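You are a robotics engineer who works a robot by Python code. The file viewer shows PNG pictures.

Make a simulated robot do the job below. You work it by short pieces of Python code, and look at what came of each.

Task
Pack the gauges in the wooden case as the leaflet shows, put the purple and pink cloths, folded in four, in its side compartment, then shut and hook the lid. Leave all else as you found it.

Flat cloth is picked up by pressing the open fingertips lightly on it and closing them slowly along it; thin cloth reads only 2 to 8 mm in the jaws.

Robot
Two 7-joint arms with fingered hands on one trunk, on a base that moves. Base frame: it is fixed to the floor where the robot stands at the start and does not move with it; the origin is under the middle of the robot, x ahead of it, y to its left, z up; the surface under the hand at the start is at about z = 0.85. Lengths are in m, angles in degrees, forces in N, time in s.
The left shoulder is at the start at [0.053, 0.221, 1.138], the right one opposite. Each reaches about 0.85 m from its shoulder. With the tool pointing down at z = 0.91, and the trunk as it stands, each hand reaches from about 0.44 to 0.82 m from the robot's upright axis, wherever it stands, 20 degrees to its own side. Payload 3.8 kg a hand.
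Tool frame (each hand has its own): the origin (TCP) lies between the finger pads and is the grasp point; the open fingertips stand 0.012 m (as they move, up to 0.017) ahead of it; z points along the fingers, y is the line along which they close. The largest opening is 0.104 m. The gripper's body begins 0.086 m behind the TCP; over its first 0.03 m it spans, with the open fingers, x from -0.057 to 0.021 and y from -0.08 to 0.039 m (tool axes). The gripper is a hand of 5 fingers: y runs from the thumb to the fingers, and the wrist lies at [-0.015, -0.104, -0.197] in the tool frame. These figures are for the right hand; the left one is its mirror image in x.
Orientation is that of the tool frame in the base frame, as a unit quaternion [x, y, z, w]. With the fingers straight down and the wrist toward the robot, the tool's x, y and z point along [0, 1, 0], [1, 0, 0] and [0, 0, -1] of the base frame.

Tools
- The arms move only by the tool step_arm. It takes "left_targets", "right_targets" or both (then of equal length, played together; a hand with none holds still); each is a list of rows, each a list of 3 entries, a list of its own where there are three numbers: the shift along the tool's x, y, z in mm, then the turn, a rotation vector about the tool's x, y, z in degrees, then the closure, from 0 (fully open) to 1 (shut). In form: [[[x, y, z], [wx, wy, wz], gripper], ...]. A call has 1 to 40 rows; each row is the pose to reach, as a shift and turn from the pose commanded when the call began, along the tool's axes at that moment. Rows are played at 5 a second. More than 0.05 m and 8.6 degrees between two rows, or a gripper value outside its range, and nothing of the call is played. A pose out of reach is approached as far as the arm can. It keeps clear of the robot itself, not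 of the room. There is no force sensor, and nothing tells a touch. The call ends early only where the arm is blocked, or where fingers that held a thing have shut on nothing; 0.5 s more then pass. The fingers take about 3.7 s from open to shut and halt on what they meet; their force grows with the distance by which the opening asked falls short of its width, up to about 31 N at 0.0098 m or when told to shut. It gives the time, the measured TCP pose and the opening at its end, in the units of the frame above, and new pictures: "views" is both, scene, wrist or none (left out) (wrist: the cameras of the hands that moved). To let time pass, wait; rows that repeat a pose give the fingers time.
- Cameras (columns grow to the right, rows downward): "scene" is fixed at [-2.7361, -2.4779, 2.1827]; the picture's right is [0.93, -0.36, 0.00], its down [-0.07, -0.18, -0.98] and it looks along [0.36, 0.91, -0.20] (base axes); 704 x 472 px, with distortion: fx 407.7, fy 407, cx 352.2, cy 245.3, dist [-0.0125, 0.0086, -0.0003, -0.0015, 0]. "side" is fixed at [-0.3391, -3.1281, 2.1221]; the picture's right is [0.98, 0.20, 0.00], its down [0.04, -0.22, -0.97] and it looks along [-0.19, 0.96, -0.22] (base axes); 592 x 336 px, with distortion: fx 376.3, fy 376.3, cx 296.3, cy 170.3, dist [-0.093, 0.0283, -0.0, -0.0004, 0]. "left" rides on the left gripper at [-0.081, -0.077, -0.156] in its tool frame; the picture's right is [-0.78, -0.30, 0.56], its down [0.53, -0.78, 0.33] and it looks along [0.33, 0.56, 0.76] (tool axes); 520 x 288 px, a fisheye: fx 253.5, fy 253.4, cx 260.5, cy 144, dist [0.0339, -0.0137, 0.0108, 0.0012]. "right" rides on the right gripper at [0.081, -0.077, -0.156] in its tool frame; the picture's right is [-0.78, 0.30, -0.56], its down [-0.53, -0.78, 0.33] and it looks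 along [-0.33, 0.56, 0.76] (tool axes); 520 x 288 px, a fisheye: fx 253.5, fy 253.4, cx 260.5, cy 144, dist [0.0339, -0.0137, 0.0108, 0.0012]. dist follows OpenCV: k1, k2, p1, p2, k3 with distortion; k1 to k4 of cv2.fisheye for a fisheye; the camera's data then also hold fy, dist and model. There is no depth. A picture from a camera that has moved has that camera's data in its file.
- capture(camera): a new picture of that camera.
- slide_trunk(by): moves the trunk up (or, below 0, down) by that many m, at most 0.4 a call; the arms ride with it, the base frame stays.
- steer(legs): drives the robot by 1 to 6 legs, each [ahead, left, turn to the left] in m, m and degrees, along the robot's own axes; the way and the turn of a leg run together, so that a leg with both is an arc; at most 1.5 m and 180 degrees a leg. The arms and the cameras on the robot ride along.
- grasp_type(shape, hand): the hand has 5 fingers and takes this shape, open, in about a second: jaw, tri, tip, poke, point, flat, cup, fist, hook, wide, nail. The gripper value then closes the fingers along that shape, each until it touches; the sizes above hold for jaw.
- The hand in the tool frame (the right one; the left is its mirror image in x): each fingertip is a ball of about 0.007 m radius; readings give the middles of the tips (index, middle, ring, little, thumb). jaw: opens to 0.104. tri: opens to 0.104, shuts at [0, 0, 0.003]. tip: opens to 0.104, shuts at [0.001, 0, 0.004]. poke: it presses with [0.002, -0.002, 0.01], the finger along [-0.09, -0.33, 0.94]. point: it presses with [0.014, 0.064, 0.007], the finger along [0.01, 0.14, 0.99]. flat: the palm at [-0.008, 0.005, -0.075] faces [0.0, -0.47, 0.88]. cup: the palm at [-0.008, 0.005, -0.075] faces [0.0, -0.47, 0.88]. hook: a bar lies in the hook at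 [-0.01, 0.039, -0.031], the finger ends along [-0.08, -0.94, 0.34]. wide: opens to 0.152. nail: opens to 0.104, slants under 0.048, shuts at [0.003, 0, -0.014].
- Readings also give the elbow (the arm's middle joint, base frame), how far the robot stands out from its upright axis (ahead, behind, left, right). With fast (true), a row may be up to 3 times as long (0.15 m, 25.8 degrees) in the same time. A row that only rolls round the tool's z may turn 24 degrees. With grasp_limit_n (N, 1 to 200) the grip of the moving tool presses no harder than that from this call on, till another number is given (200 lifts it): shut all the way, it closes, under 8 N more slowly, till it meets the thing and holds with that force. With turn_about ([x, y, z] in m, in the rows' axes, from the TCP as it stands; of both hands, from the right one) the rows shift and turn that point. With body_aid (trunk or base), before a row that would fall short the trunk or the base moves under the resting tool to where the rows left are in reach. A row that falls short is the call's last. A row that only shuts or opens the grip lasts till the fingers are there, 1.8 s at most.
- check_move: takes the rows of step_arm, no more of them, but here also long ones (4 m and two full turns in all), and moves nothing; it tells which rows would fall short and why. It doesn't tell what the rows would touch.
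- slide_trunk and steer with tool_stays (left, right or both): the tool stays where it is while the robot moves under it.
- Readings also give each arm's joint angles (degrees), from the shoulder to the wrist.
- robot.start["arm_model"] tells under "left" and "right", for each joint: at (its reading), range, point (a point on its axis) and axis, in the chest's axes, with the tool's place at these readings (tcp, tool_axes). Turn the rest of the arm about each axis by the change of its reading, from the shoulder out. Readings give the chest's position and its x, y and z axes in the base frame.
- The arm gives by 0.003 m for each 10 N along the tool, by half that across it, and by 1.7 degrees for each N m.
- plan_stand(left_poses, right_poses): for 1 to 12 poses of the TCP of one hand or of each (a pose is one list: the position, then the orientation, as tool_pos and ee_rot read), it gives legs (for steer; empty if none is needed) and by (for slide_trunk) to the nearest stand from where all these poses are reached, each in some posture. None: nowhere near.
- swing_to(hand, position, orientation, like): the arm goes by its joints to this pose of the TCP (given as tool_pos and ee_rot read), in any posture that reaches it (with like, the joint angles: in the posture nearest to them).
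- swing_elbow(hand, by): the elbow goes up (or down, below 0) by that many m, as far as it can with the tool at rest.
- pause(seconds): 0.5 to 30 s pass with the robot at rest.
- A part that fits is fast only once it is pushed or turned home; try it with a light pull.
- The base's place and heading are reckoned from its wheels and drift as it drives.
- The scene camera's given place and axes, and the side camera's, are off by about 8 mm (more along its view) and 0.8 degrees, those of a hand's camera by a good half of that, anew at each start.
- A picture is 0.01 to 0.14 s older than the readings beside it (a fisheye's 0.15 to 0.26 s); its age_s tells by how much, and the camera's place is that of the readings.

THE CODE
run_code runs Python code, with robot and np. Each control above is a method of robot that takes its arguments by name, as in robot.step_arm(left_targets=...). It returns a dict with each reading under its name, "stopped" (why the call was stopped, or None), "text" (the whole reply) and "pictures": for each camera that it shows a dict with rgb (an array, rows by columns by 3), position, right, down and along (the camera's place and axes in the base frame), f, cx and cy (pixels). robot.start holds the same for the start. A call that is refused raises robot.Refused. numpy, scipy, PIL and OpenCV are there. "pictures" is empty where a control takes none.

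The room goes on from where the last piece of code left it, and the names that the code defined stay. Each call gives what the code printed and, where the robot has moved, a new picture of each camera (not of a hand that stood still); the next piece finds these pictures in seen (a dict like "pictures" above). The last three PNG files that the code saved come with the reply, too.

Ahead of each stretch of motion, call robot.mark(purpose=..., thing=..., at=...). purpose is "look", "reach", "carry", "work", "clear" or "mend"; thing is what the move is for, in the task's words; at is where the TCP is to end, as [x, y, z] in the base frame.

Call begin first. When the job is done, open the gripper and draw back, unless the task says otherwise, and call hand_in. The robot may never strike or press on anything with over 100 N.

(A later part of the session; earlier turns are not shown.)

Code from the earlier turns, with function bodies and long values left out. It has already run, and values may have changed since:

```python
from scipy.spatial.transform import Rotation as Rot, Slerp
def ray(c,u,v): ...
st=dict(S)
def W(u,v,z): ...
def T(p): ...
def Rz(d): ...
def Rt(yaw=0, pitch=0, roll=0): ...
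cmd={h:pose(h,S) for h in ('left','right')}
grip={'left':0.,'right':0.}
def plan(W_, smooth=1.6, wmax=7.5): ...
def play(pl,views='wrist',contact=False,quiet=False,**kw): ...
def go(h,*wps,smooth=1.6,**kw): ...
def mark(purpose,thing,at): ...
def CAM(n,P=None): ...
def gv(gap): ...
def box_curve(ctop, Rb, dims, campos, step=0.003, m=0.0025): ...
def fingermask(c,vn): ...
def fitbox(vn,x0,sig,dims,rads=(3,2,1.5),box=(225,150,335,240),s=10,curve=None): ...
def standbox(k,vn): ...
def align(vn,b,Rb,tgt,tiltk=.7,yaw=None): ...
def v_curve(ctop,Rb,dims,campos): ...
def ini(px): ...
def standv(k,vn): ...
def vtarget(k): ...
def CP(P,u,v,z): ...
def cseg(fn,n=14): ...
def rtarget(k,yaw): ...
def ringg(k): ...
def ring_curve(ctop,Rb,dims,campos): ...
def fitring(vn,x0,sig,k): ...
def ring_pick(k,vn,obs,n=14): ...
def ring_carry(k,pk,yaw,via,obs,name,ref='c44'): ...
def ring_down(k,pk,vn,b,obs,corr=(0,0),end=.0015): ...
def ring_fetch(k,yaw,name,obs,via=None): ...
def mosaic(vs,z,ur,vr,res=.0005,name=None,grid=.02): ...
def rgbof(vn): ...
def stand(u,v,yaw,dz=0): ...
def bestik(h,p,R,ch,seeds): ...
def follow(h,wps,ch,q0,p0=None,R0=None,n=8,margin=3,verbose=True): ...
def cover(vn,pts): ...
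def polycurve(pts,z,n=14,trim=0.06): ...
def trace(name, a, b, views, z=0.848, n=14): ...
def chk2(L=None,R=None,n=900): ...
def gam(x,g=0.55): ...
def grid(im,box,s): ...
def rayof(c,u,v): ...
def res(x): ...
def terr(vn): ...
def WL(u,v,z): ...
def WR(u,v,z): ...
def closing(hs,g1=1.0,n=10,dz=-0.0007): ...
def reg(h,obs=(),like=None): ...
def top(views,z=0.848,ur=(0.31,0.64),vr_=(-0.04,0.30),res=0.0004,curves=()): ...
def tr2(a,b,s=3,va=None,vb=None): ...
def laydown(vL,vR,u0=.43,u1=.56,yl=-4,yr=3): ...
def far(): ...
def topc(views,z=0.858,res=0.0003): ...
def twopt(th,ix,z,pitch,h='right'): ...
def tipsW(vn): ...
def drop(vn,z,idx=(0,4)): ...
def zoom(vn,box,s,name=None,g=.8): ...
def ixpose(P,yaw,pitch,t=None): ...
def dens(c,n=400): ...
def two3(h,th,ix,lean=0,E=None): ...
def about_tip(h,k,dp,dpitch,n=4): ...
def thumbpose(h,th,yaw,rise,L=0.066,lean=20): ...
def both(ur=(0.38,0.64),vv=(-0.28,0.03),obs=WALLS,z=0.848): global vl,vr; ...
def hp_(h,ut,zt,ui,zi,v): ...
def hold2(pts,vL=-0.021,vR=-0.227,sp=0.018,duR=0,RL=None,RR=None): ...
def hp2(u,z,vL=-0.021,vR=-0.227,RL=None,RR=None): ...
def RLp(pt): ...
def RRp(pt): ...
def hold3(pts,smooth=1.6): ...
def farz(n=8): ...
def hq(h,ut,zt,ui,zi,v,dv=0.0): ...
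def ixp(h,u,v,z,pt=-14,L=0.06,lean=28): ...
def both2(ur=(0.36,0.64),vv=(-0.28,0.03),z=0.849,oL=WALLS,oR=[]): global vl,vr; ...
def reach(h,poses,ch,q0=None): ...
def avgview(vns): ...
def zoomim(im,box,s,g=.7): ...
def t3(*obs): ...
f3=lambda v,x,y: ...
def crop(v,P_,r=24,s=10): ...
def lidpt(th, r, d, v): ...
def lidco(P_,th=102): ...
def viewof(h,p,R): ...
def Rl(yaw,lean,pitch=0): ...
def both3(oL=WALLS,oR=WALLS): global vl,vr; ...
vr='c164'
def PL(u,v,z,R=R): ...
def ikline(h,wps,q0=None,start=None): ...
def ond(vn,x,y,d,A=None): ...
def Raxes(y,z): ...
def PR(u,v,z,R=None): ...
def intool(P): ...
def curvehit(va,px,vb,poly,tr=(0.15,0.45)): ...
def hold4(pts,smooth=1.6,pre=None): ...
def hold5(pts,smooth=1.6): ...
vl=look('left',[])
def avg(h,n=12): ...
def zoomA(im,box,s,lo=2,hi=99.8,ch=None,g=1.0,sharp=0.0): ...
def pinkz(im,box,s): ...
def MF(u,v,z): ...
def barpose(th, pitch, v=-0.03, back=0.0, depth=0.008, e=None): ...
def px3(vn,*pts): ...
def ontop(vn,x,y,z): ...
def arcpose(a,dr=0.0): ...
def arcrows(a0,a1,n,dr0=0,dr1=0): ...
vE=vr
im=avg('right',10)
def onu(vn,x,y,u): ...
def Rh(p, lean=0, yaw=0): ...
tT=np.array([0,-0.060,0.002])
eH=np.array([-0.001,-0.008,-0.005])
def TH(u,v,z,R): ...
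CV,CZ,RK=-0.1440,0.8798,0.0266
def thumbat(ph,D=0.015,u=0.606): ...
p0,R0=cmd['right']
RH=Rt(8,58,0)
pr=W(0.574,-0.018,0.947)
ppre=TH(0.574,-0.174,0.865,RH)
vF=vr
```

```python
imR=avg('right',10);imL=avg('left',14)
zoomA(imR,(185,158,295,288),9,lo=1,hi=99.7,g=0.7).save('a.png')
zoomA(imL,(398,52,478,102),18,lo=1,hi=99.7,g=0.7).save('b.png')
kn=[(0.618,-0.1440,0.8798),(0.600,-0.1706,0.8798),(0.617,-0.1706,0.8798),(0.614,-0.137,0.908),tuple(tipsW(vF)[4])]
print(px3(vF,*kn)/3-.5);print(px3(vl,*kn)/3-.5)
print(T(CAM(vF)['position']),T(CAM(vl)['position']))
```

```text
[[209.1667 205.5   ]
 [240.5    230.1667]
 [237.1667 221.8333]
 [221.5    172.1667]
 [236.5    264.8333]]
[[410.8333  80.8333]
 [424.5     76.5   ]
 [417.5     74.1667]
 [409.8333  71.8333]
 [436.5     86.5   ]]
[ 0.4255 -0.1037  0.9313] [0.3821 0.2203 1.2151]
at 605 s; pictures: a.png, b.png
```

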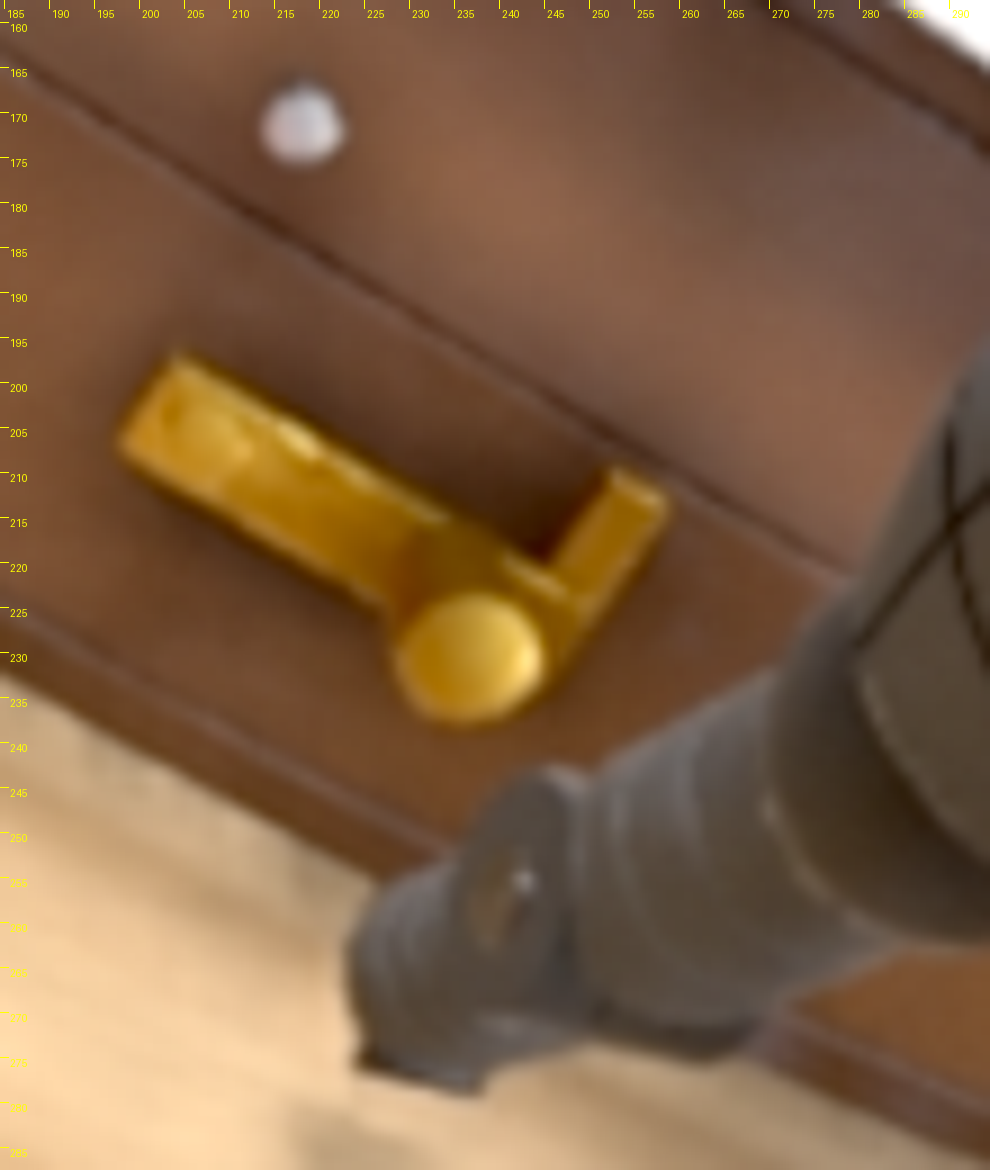

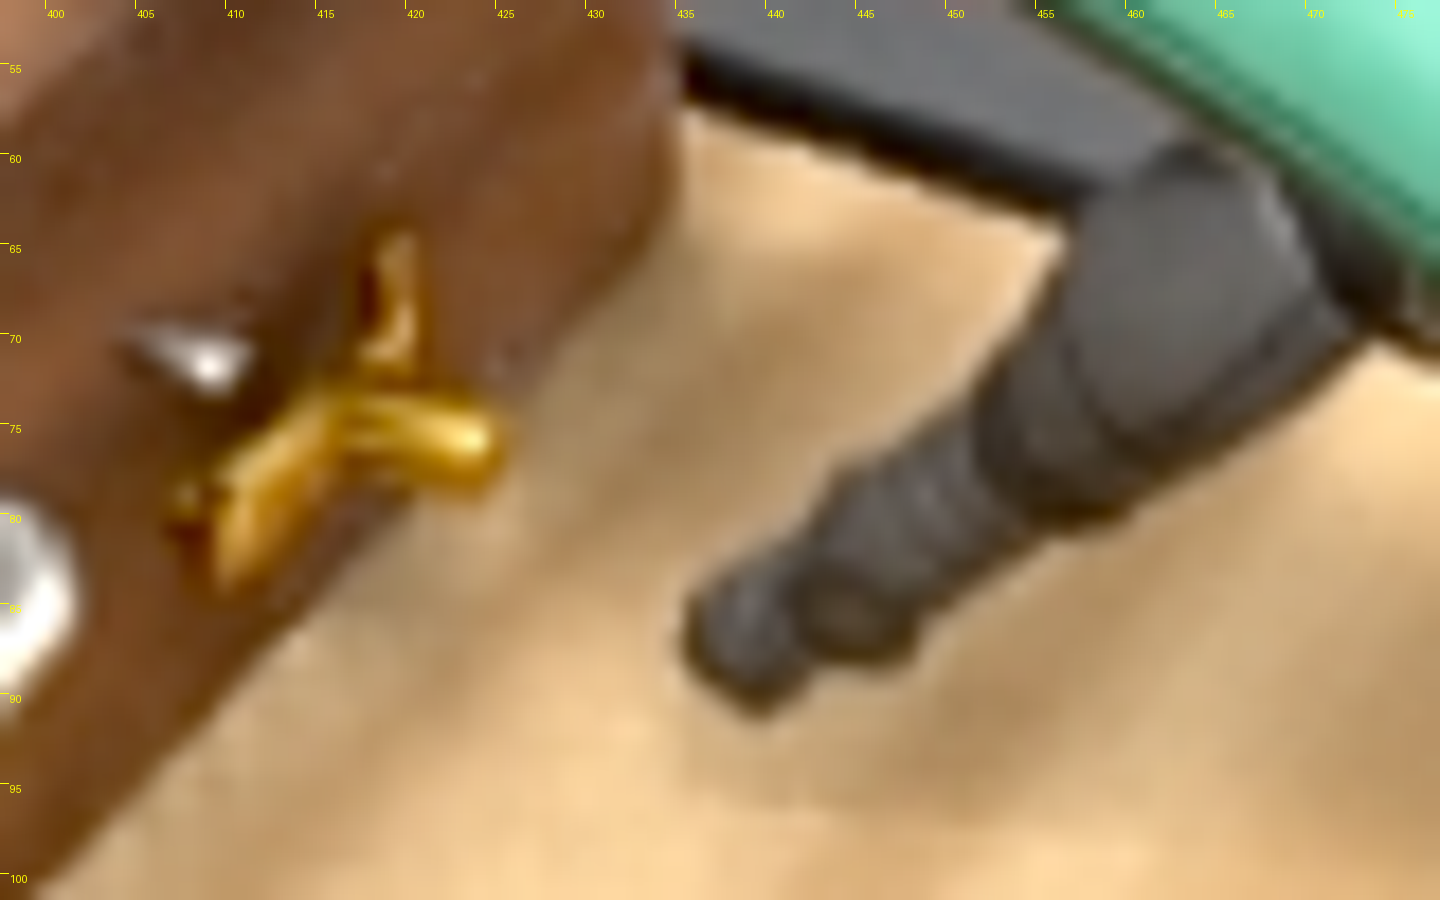

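```python
K=t3((vF,236.7,230.7),(vl,423.6,76.0));Th=t3((vF,235.5,265.3),(vl,439.3,86.7));Pn=t3((vF,218,171.5),(vl,409.6,71.6));Pv=t3((vF,206.5,205),(vl,411.0,80.8));Tp=t3((vF,255.5,211.5),(vl,419.6,65.0))
print('knob end',K,'\nthumb',Th,'\npin',Pn,'\npivot',Pv,'\ntip',Tp);print('knob-thumb',K[0]-Th[0],'kin thumb',tipsW(vF)[4])
u0=Pv[0][0]
for n,(x,y) in dict(c1=(204,196.8),c2=(197.5,207),tipL=(252.5,209.3),tipR=(259.3,213),tipin=(244.8,220.2),out=(246,232),low=(226,224.7),pivot=(206.5,205)).items(): print(n,onu(vF,x,y,0.6175))
print(onu(vF,236.7,230.7,0.602),onu(vF,228.7,229.5,0.602),onu(vF,244.8,231,0.602),onu(vF,218,171.5,0.614))
```

```text
knob end (array([ 0.6027, -0.1703,  0.8785]), np.float64(2.1)) 
thumb (array([ 0.5644, -0.1682,  0.8689]), np.float64(1.5)) 
pin (array([ 0.6142, -0.1353,  0.908 ]), np.float64(1.6)) 
pivot (array([ 0.6168, -0.1424,  0.8801]), np.float64(1.3)) 
tip (array([ 0.6166, -0.1794,  0.8959]), np.float64(1.7))
knob-thumb [ 0.0383 -0.0021  0.0096] kin thumb [ 0.5721 -0.1715  0.8654]
c1 [ 0.6175 -0.1367  0.8838]
c2 [ 0.6175 -0.1367  0.874 ]
tipL [ 0.6175 -0.1755  0.8951]
tipR [ 0.6175 -0.1823  0.8952]
tipin [ 0.6175 -0.1753  0.884 ]
out [ 0.6175 -0.1821  0.8756]
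low [ 0.6175 -0.1641  0.8729]
pivot [ 0.6175 -0.1419  0.8791]
[ 0.602  -0.1689  0.8775] [ 0.602  -0.1631  0.8753] [ 0.602  -0.1745  0.8803] [ 0.614  -0.1344  0.9071]
at 605 s; pictures: none, as the robot has not moved
```

```python
print(t3((vF,235.5,265.3),(vl,438.8,86.6)))
print('IP',t3((vF,250,258),(vl,445.2,83.2)),'MCP',t3((vF,284,243),(vl,457.5,74.5)))
tT=np.array([-0.0005,-0.060,0.002]);eH=terr(vF)
p1=TH(0.598,-0.1712,0.8615,RH);print(T(p1))
r=go('right',(TH(0.584,-0.1712,0.8615,RH),RH,0.0,0.008),(p1,RH,0.0,0.007),views=None,contact=True)
both3([],[])
def shot():
    imR=avg('right',4);imL=avg('left',10)
    zoomA(imR,(170,150,300,288),8,lo=1,hi=99.7,g=0.7).save('b.png')
    zoomA(imL,(395,45,465,100),18,lo=1,hi=99.7,g=0.7).save('a.png')
    print('thumb',tipsW(vr)[4],px3(vl,tuple(tipsW(vr)[4]))/3-.5,st['right_fingertips'][4])
shot()
```

```text
(array([ 0.5658, -0.1688,  0.8682]), np.float64(1.4))
IP (array([ 0.5514, -0.1672,  0.8832]), np.float64(2.5)) MCP (array([ 0.529 , -0.1688,  0.9082]), np.float64(9.5))
[ 0.6283 -0.1588  0.92  ]
right T [ 0.6282 -0.1586  0.9199] yaw,pitch,roll [ 8.2 58.  -0.3] gap 0.0976 q [86.2, 76.7, -119.4, 129.2, -50.5, -67.9, 123.7] t 608.1
   err mm [-0.2  0.2 -0.1] rows 6
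c303 c304 [-0.0001 -0.0016 -0.0019] [-0.0006 -0.0078 -0.0065]
[[0.5217 0.2021 1.0701]
 [0.4908 0.224  1.0605]] [[ 0.6594 -0.1575  0.9606]
 [ 0.5975 -0.1708  0.8614]]
thumb [ 0.5975 -0.1708  0.8614] [[426.1667  84.1667]] [-0.001, -0.0602, 0.0016]
at 611 s; pictures: scene, right, side, b.png, a.png
```

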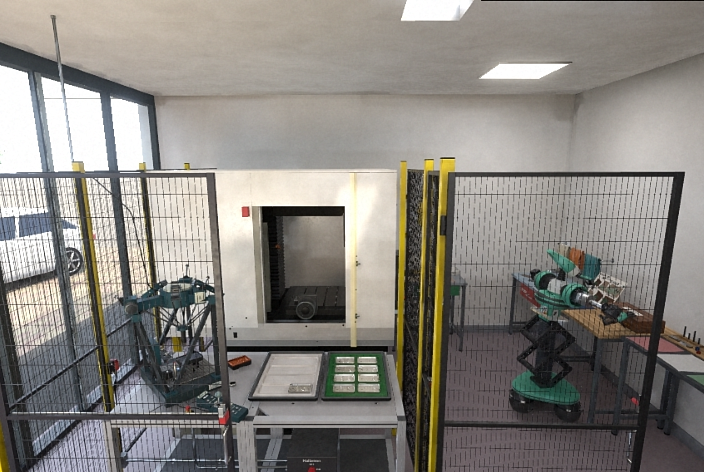

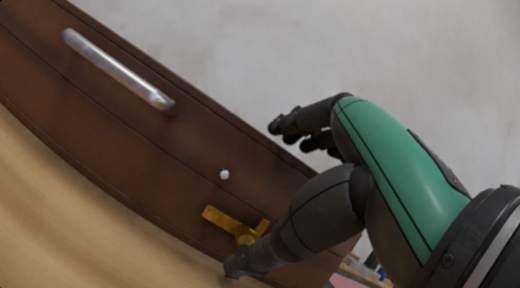

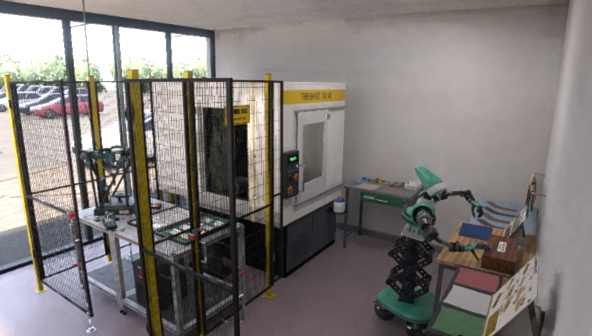

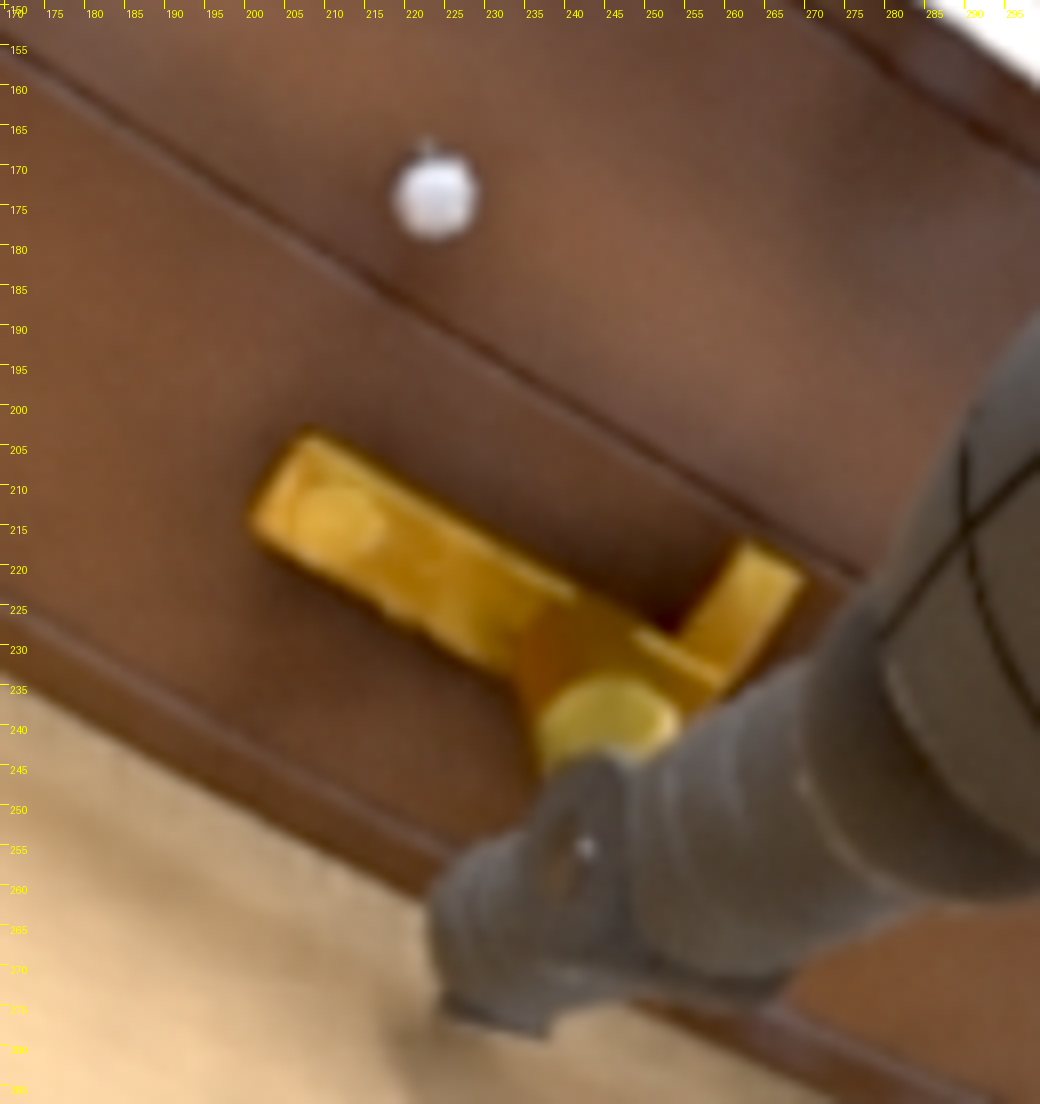

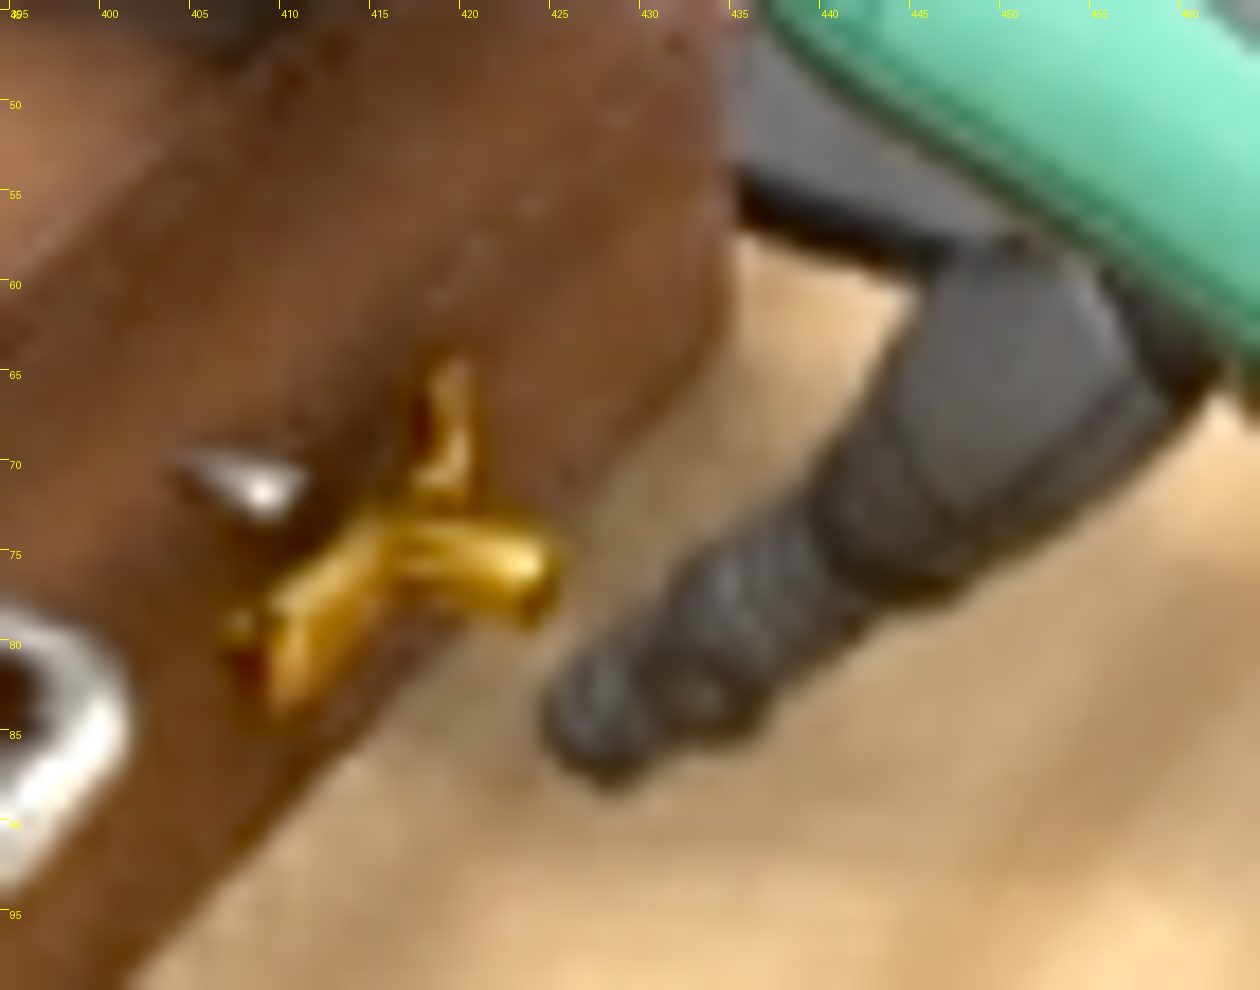

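```python
CV,CZ,RK=-0.1430,0.8777,0.027
def thumbat(ph,u=0.611):
    a=np.radians(ph);return (u,CV-RK*np.cos(a)-0.0142*np.sin(a),CZ+RK*np.sin(a)-0.0175*np.cos(a)-0.0065+0.003*ph/90)
mark('work','hook',TH(*thumbat(90),RH))
rows=[(TH(0.602,-0.1716,0.8613,RH),RH,0.0),(TH(0.607,-0.1724,0.8622,RH),RH,0.0)]+[(TH(*thumbat(a),RH),RH,0.0) for a in (21,30,40,50,58,62)]
r=play({'right':rows},views=None,contact=True)
both3([],[]);shot()
```

```text
right T [ 0.6414 -0.1561  0.9476] yaw,pitch,roll [ 7.7 58.4  0.4] gap 0.0985 q [88.4, 77.9, -116.0, 130.4, -46.2, -64.8, 121.1] t 613.2
   err mm [ 0.1 -0.3  0.3] rows 8
c305 c306 [-0.0001 -0.0016 -0.0019] [-0.0006 -0.0079 -0.0065]
[[0.5218 0.2019 1.0701]
 [0.4909 0.2239 1.0605]] [[ 0.6724 -0.1554  0.9885]
 [ 0.6131 -0.1672  0.8917]]
thumb [ 0.6131 -0.1672  0.8917] [[418.5     70.8333]] [-0.0004, -0.0567, 0.002]
at 613 s; pictures: scene, right, side, b.png, a.png
```

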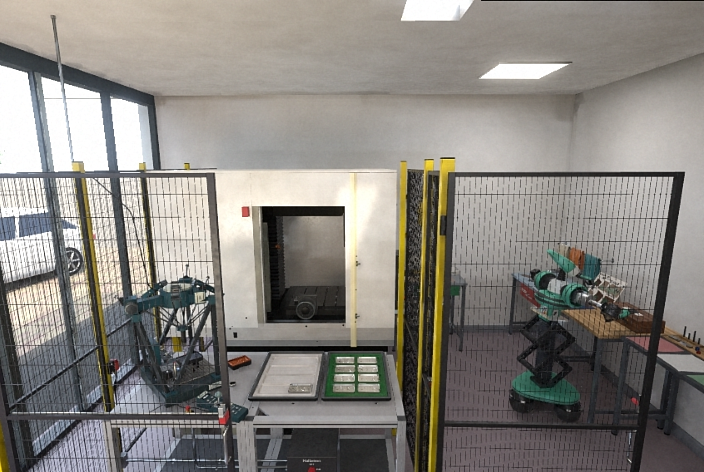

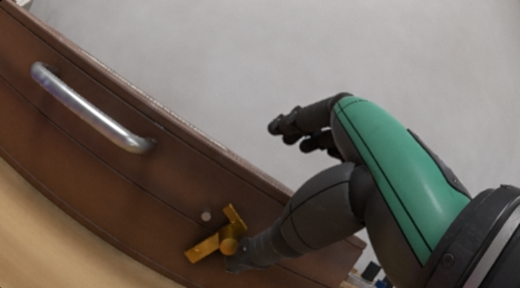

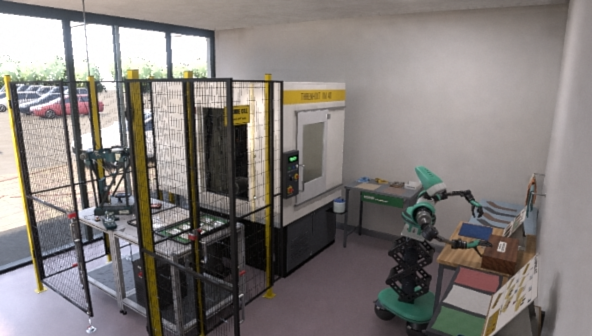

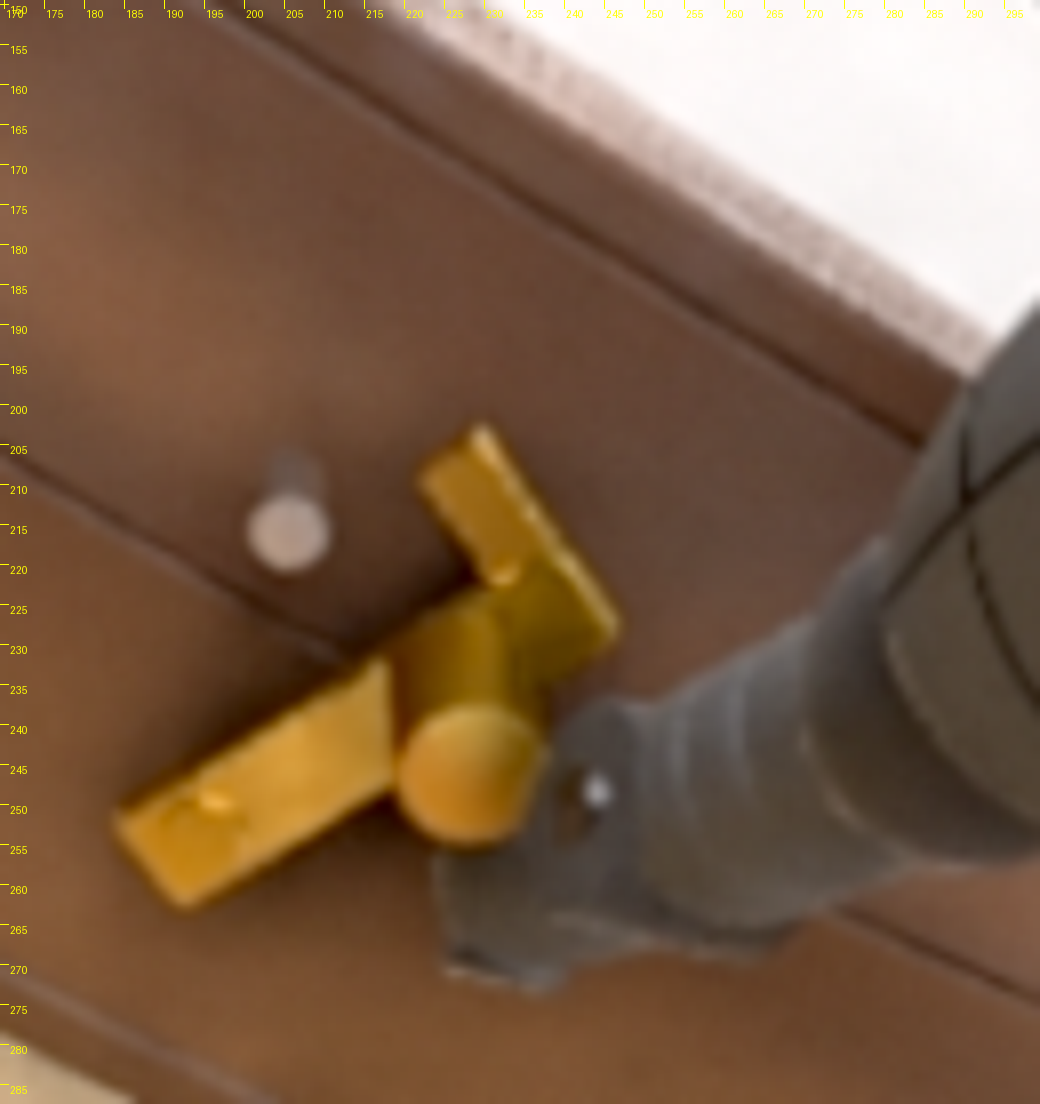

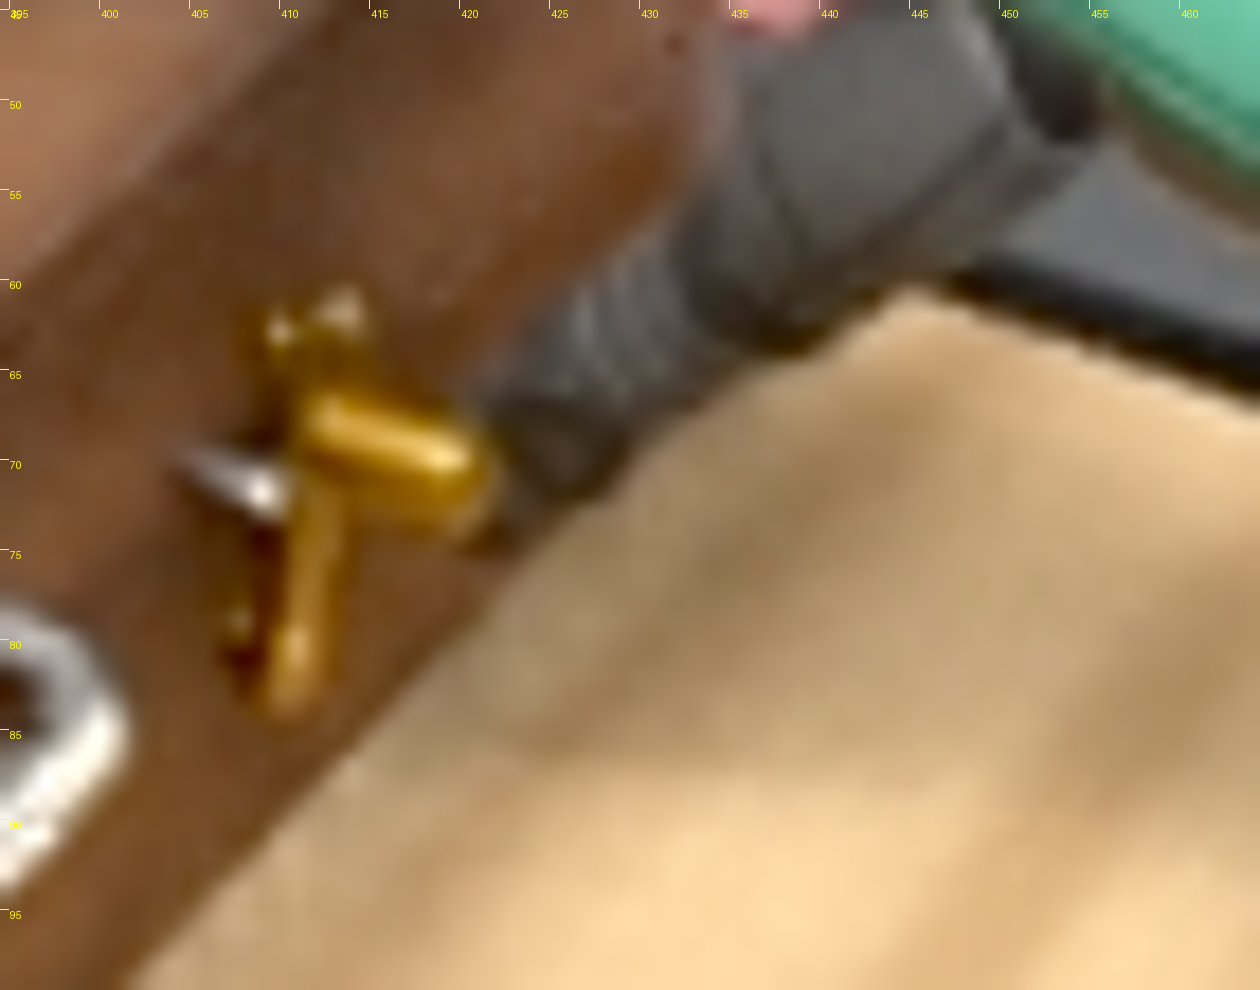

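```python
def hookang(a,b):
    A=onu(vr,*a,0.622);B=onu(vr,*b,0.622);d=B-A;return np.degrees(np.arctan2(d[2],-d[1])),A,B
print(hookang((192.5,263),(247,228.5)));print(onu(vr,205.5,216,0.619),onu(vr,222,209.5,0.622),onu(vr,194,254.5,0.622))
def tb(a):
    u,v,z=thumbat(a);return TH(u-0.001,v,z-0.001,RH)
print([np.round(thumbat(a),4) for a in (62,70,78,85,90)])
rows=[(tb(a),RH,0.0) for a in (70,78,85,90)]
r=play({'right':rows},views=None,contact=True)
both3([],[]);shot()
```

```text
(np.float64(65.7653283123668), array([ 0.622 , -0.1452,  0.8702]), array([ 0.622 , -0.1638,  0.9117]))
[ 0.619  -0.1344  0.9063] [ 0.622  -0.1419  0.9148] [ 0.622  -0.1428  0.8768]
[array([ 0.611 , -0.1682,  0.8889]), array([ 0.611 , -0.1656,  0.8929]), array([ 0.611 , -0.1625,  0.8966]), array([ 0.611 , -0.1595,  0.8994]), array([ 0.611 , -0.1572,  0.9012])]
right T [ 0.6403 -0.1452  0.9581] yaw,pitch,roll [ 7.8 58.4  0.3] gap 0.103 q [89.0, 76.9, -114.8, 131.9, -43.6, -65.7, 118.5] t 614.5
   err mm [-0.1 -0.4 -0.6] rows 4
c307 c308 [-0.0001 -0.0016 -0.0019] [-0.0006 -0.0079 -0.0065]
[[0.5217 0.2018 1.0701]
 [0.4909 0.2238 1.0605]] [[ 0.6712 -0.1444  0.999 ]
 [ 0.6091 -0.1566  0.899 ]]
thumb [ 0.6091 -0.1566  0.899 ] [[417.1667  71.1667]] [-0.0004, -0.0609, 0.0011]
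at 614 s; pictures: scene, right, side, b.png, a.png
```

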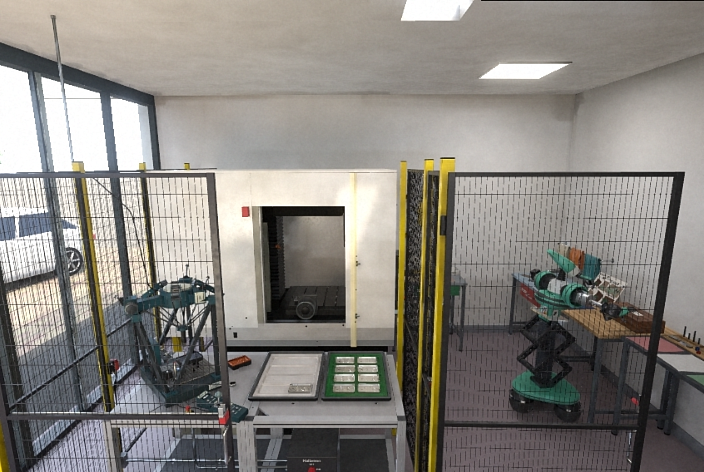

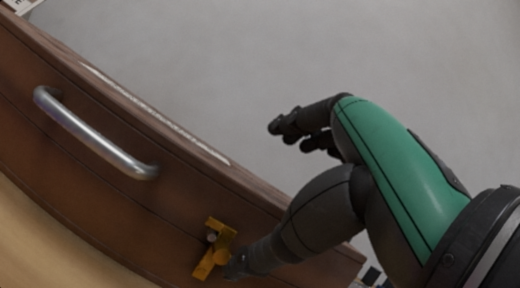

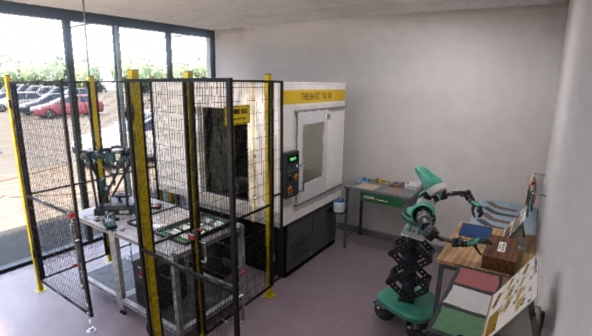

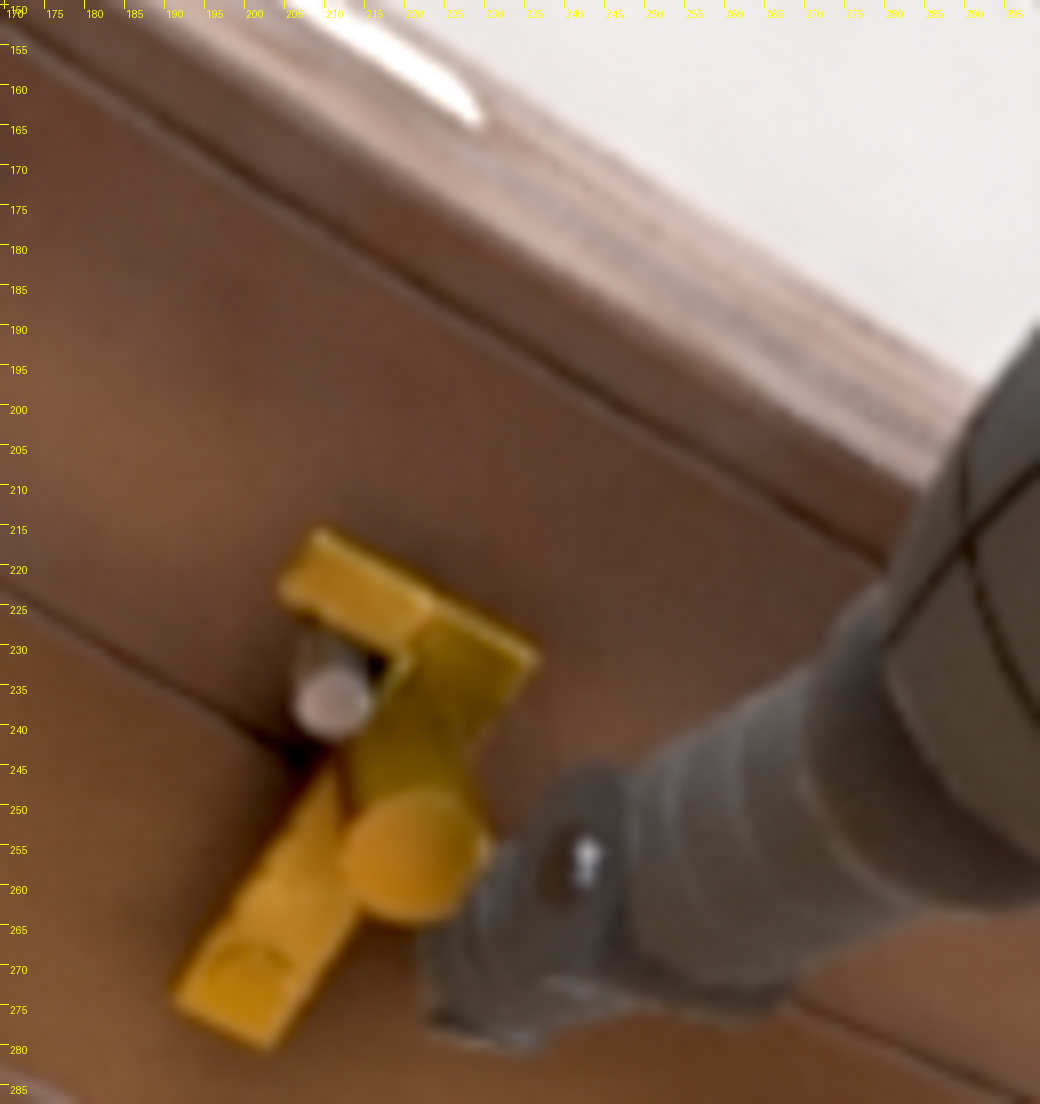

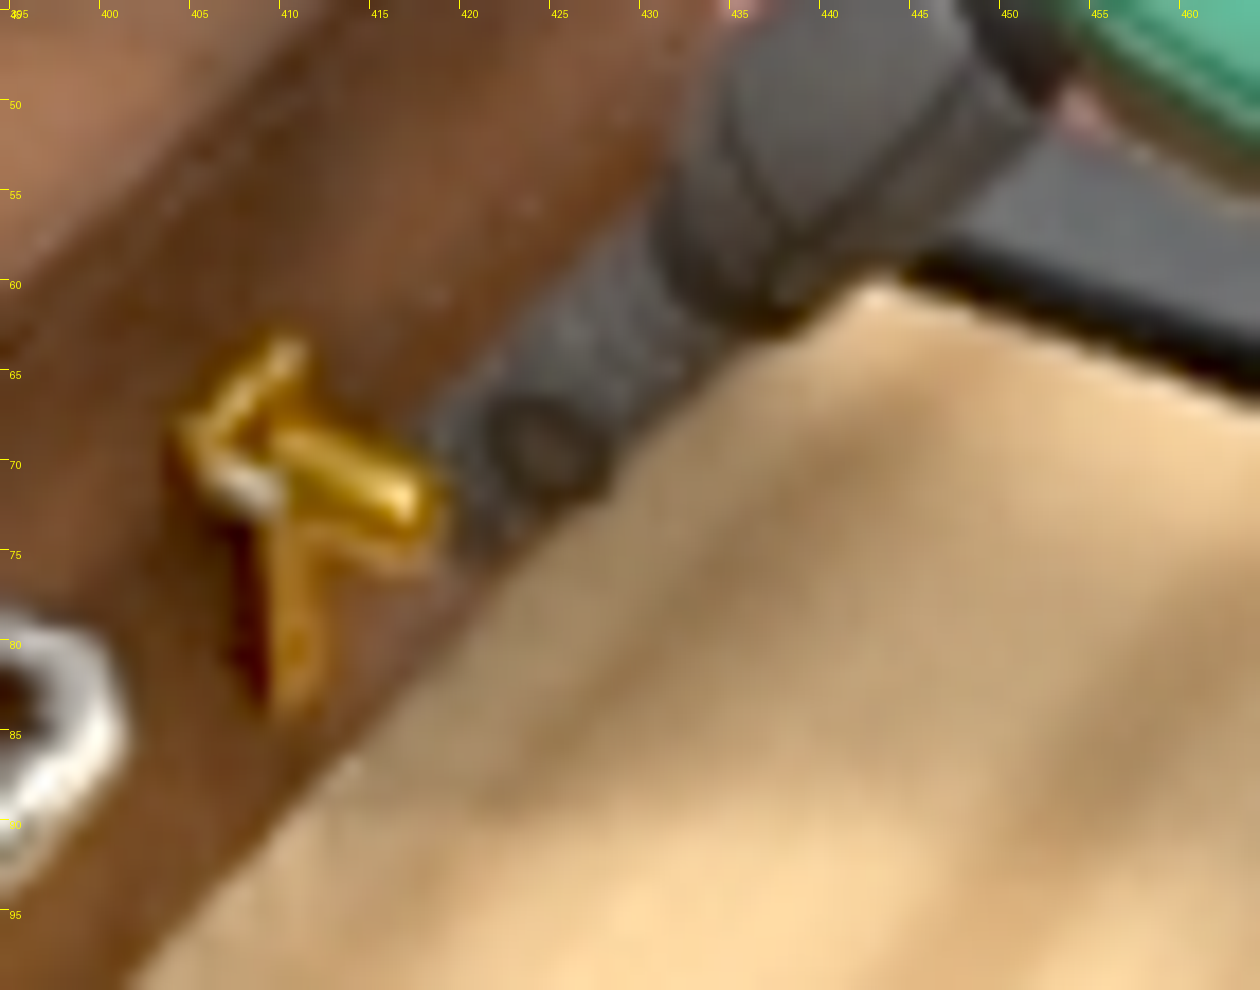

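```python
print(hookang((202.7,280.8),(237,231.7)),hookang((190.7,274.5),(220.5,231.5)))
print('seam',hookang((170,223.5),(297,286)))
print('pin',onu(vr,211.3,237.2,0.619),'nose',onu(vr,204,223.5,0.622),onu(vr,220.5,231.5,0.622))
```

```text
(np.float64(89.46163215070824), array([ 0.622 , -0.1482,  0.8705]), array([ 0.622 , -0.1487,  0.9165])) (np.float64(89.07455705601893), array([ 0.622 , -0.1382,  0.871 ]), array([ 0.622 , -0.1388,  0.9111]))
seam (np.float64(-0.371632889025183), array([ 0.622 , -0.1071,  0.8985]), array([ 0.622 , -0.2169,  0.8978]))
pin [ 0.619  -0.1348  0.9054] nose [ 0.622  -0.1263  0.9104] [ 0.622  -0.1388  0.9111]
at 614 s; pictures: none, as the robot has not moved
```

```python
p0=cmd['right'][0]
r=play({'right':[(p0+W(0,0.0015,0),RH,0.0)]},views=None,contact=True,quiet=True)
pe=W(0.52,-0.21,1.05);Re=Rt(4,34,0)
w=[(p0+W(-0.005,-0.005,0),RH),(p0+W(-0.05,-0.016,0.010),RH),(pe,Re)]
print(ikline('right',w))
mark('clear','hook',pe)
pl=plan({'right':[(w[0][0],RH,0.0,0.006),(w[1][0],RH,0.0,0.018),(pe,Re,0.0,0.028)],
         'left':[(None,None,grip['left']-0.08),(None,None,grip['left']-0.38),(cmd['left'][0]+W(-0.02,0,0.01),None,0.0)]},smooth=1.2)
r=play(pl,views=None)
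both3([],[])
imR=avg('right',4);imL=avg('left',10)
print(px3(vr,(0.618,-0.1434,0.895))/3,px3(vl,(0.618,-0.1434,0.895))/3)
x,y=(px3(vr,(0.618,-0.1434,0.895))[0]/3).astype(int)
zoomA(imR,(x-50,y-45,x+50,min(288,y+40)),10,lo=1,hi=99.7,g=0.7).save('c.png')
```

```text
(np.float64(53.4), [134, 107, -108, 142, 63, -56, 42])
right T [ 0.5859 -0.1647  0.9739] yaw,pitch,roll [ 7.5 56.4  0.8] gap 0.101 q [87.3, 89.8, -114.6, 143.7, -45.4, -62.8, 115.3] t 616.9
   err mm [ 65.9  45.3 -76.1] rows 10
left T [0.5042 0.2194 1.0729] yaw,pitch,roll [-20.6  14.  -14. ] gap 0.0688 q [76.1, 76.8, -48.9, 131.0, 88.3, -56.1, 30.1] t 616.9
   err mm [15.4 -0.6 -7.2] rows 10
c309 c310 [-0.0001 -0.0015 -0.0019] [-0.0006 -0.0077 -0.0065]
[[0.5388 0.1943 1.0797]
 [0.4651 0.2314 1.0571]] [[ 0.6185 -0.1636  1.0137]
 [ 0.5535 -0.1751  0.916 ]]
[[184.     227.6667]] [[409.3333  75.6667]]
at 617 s; pictures: scene, right, left, side, a.png, b.png, c.png
```

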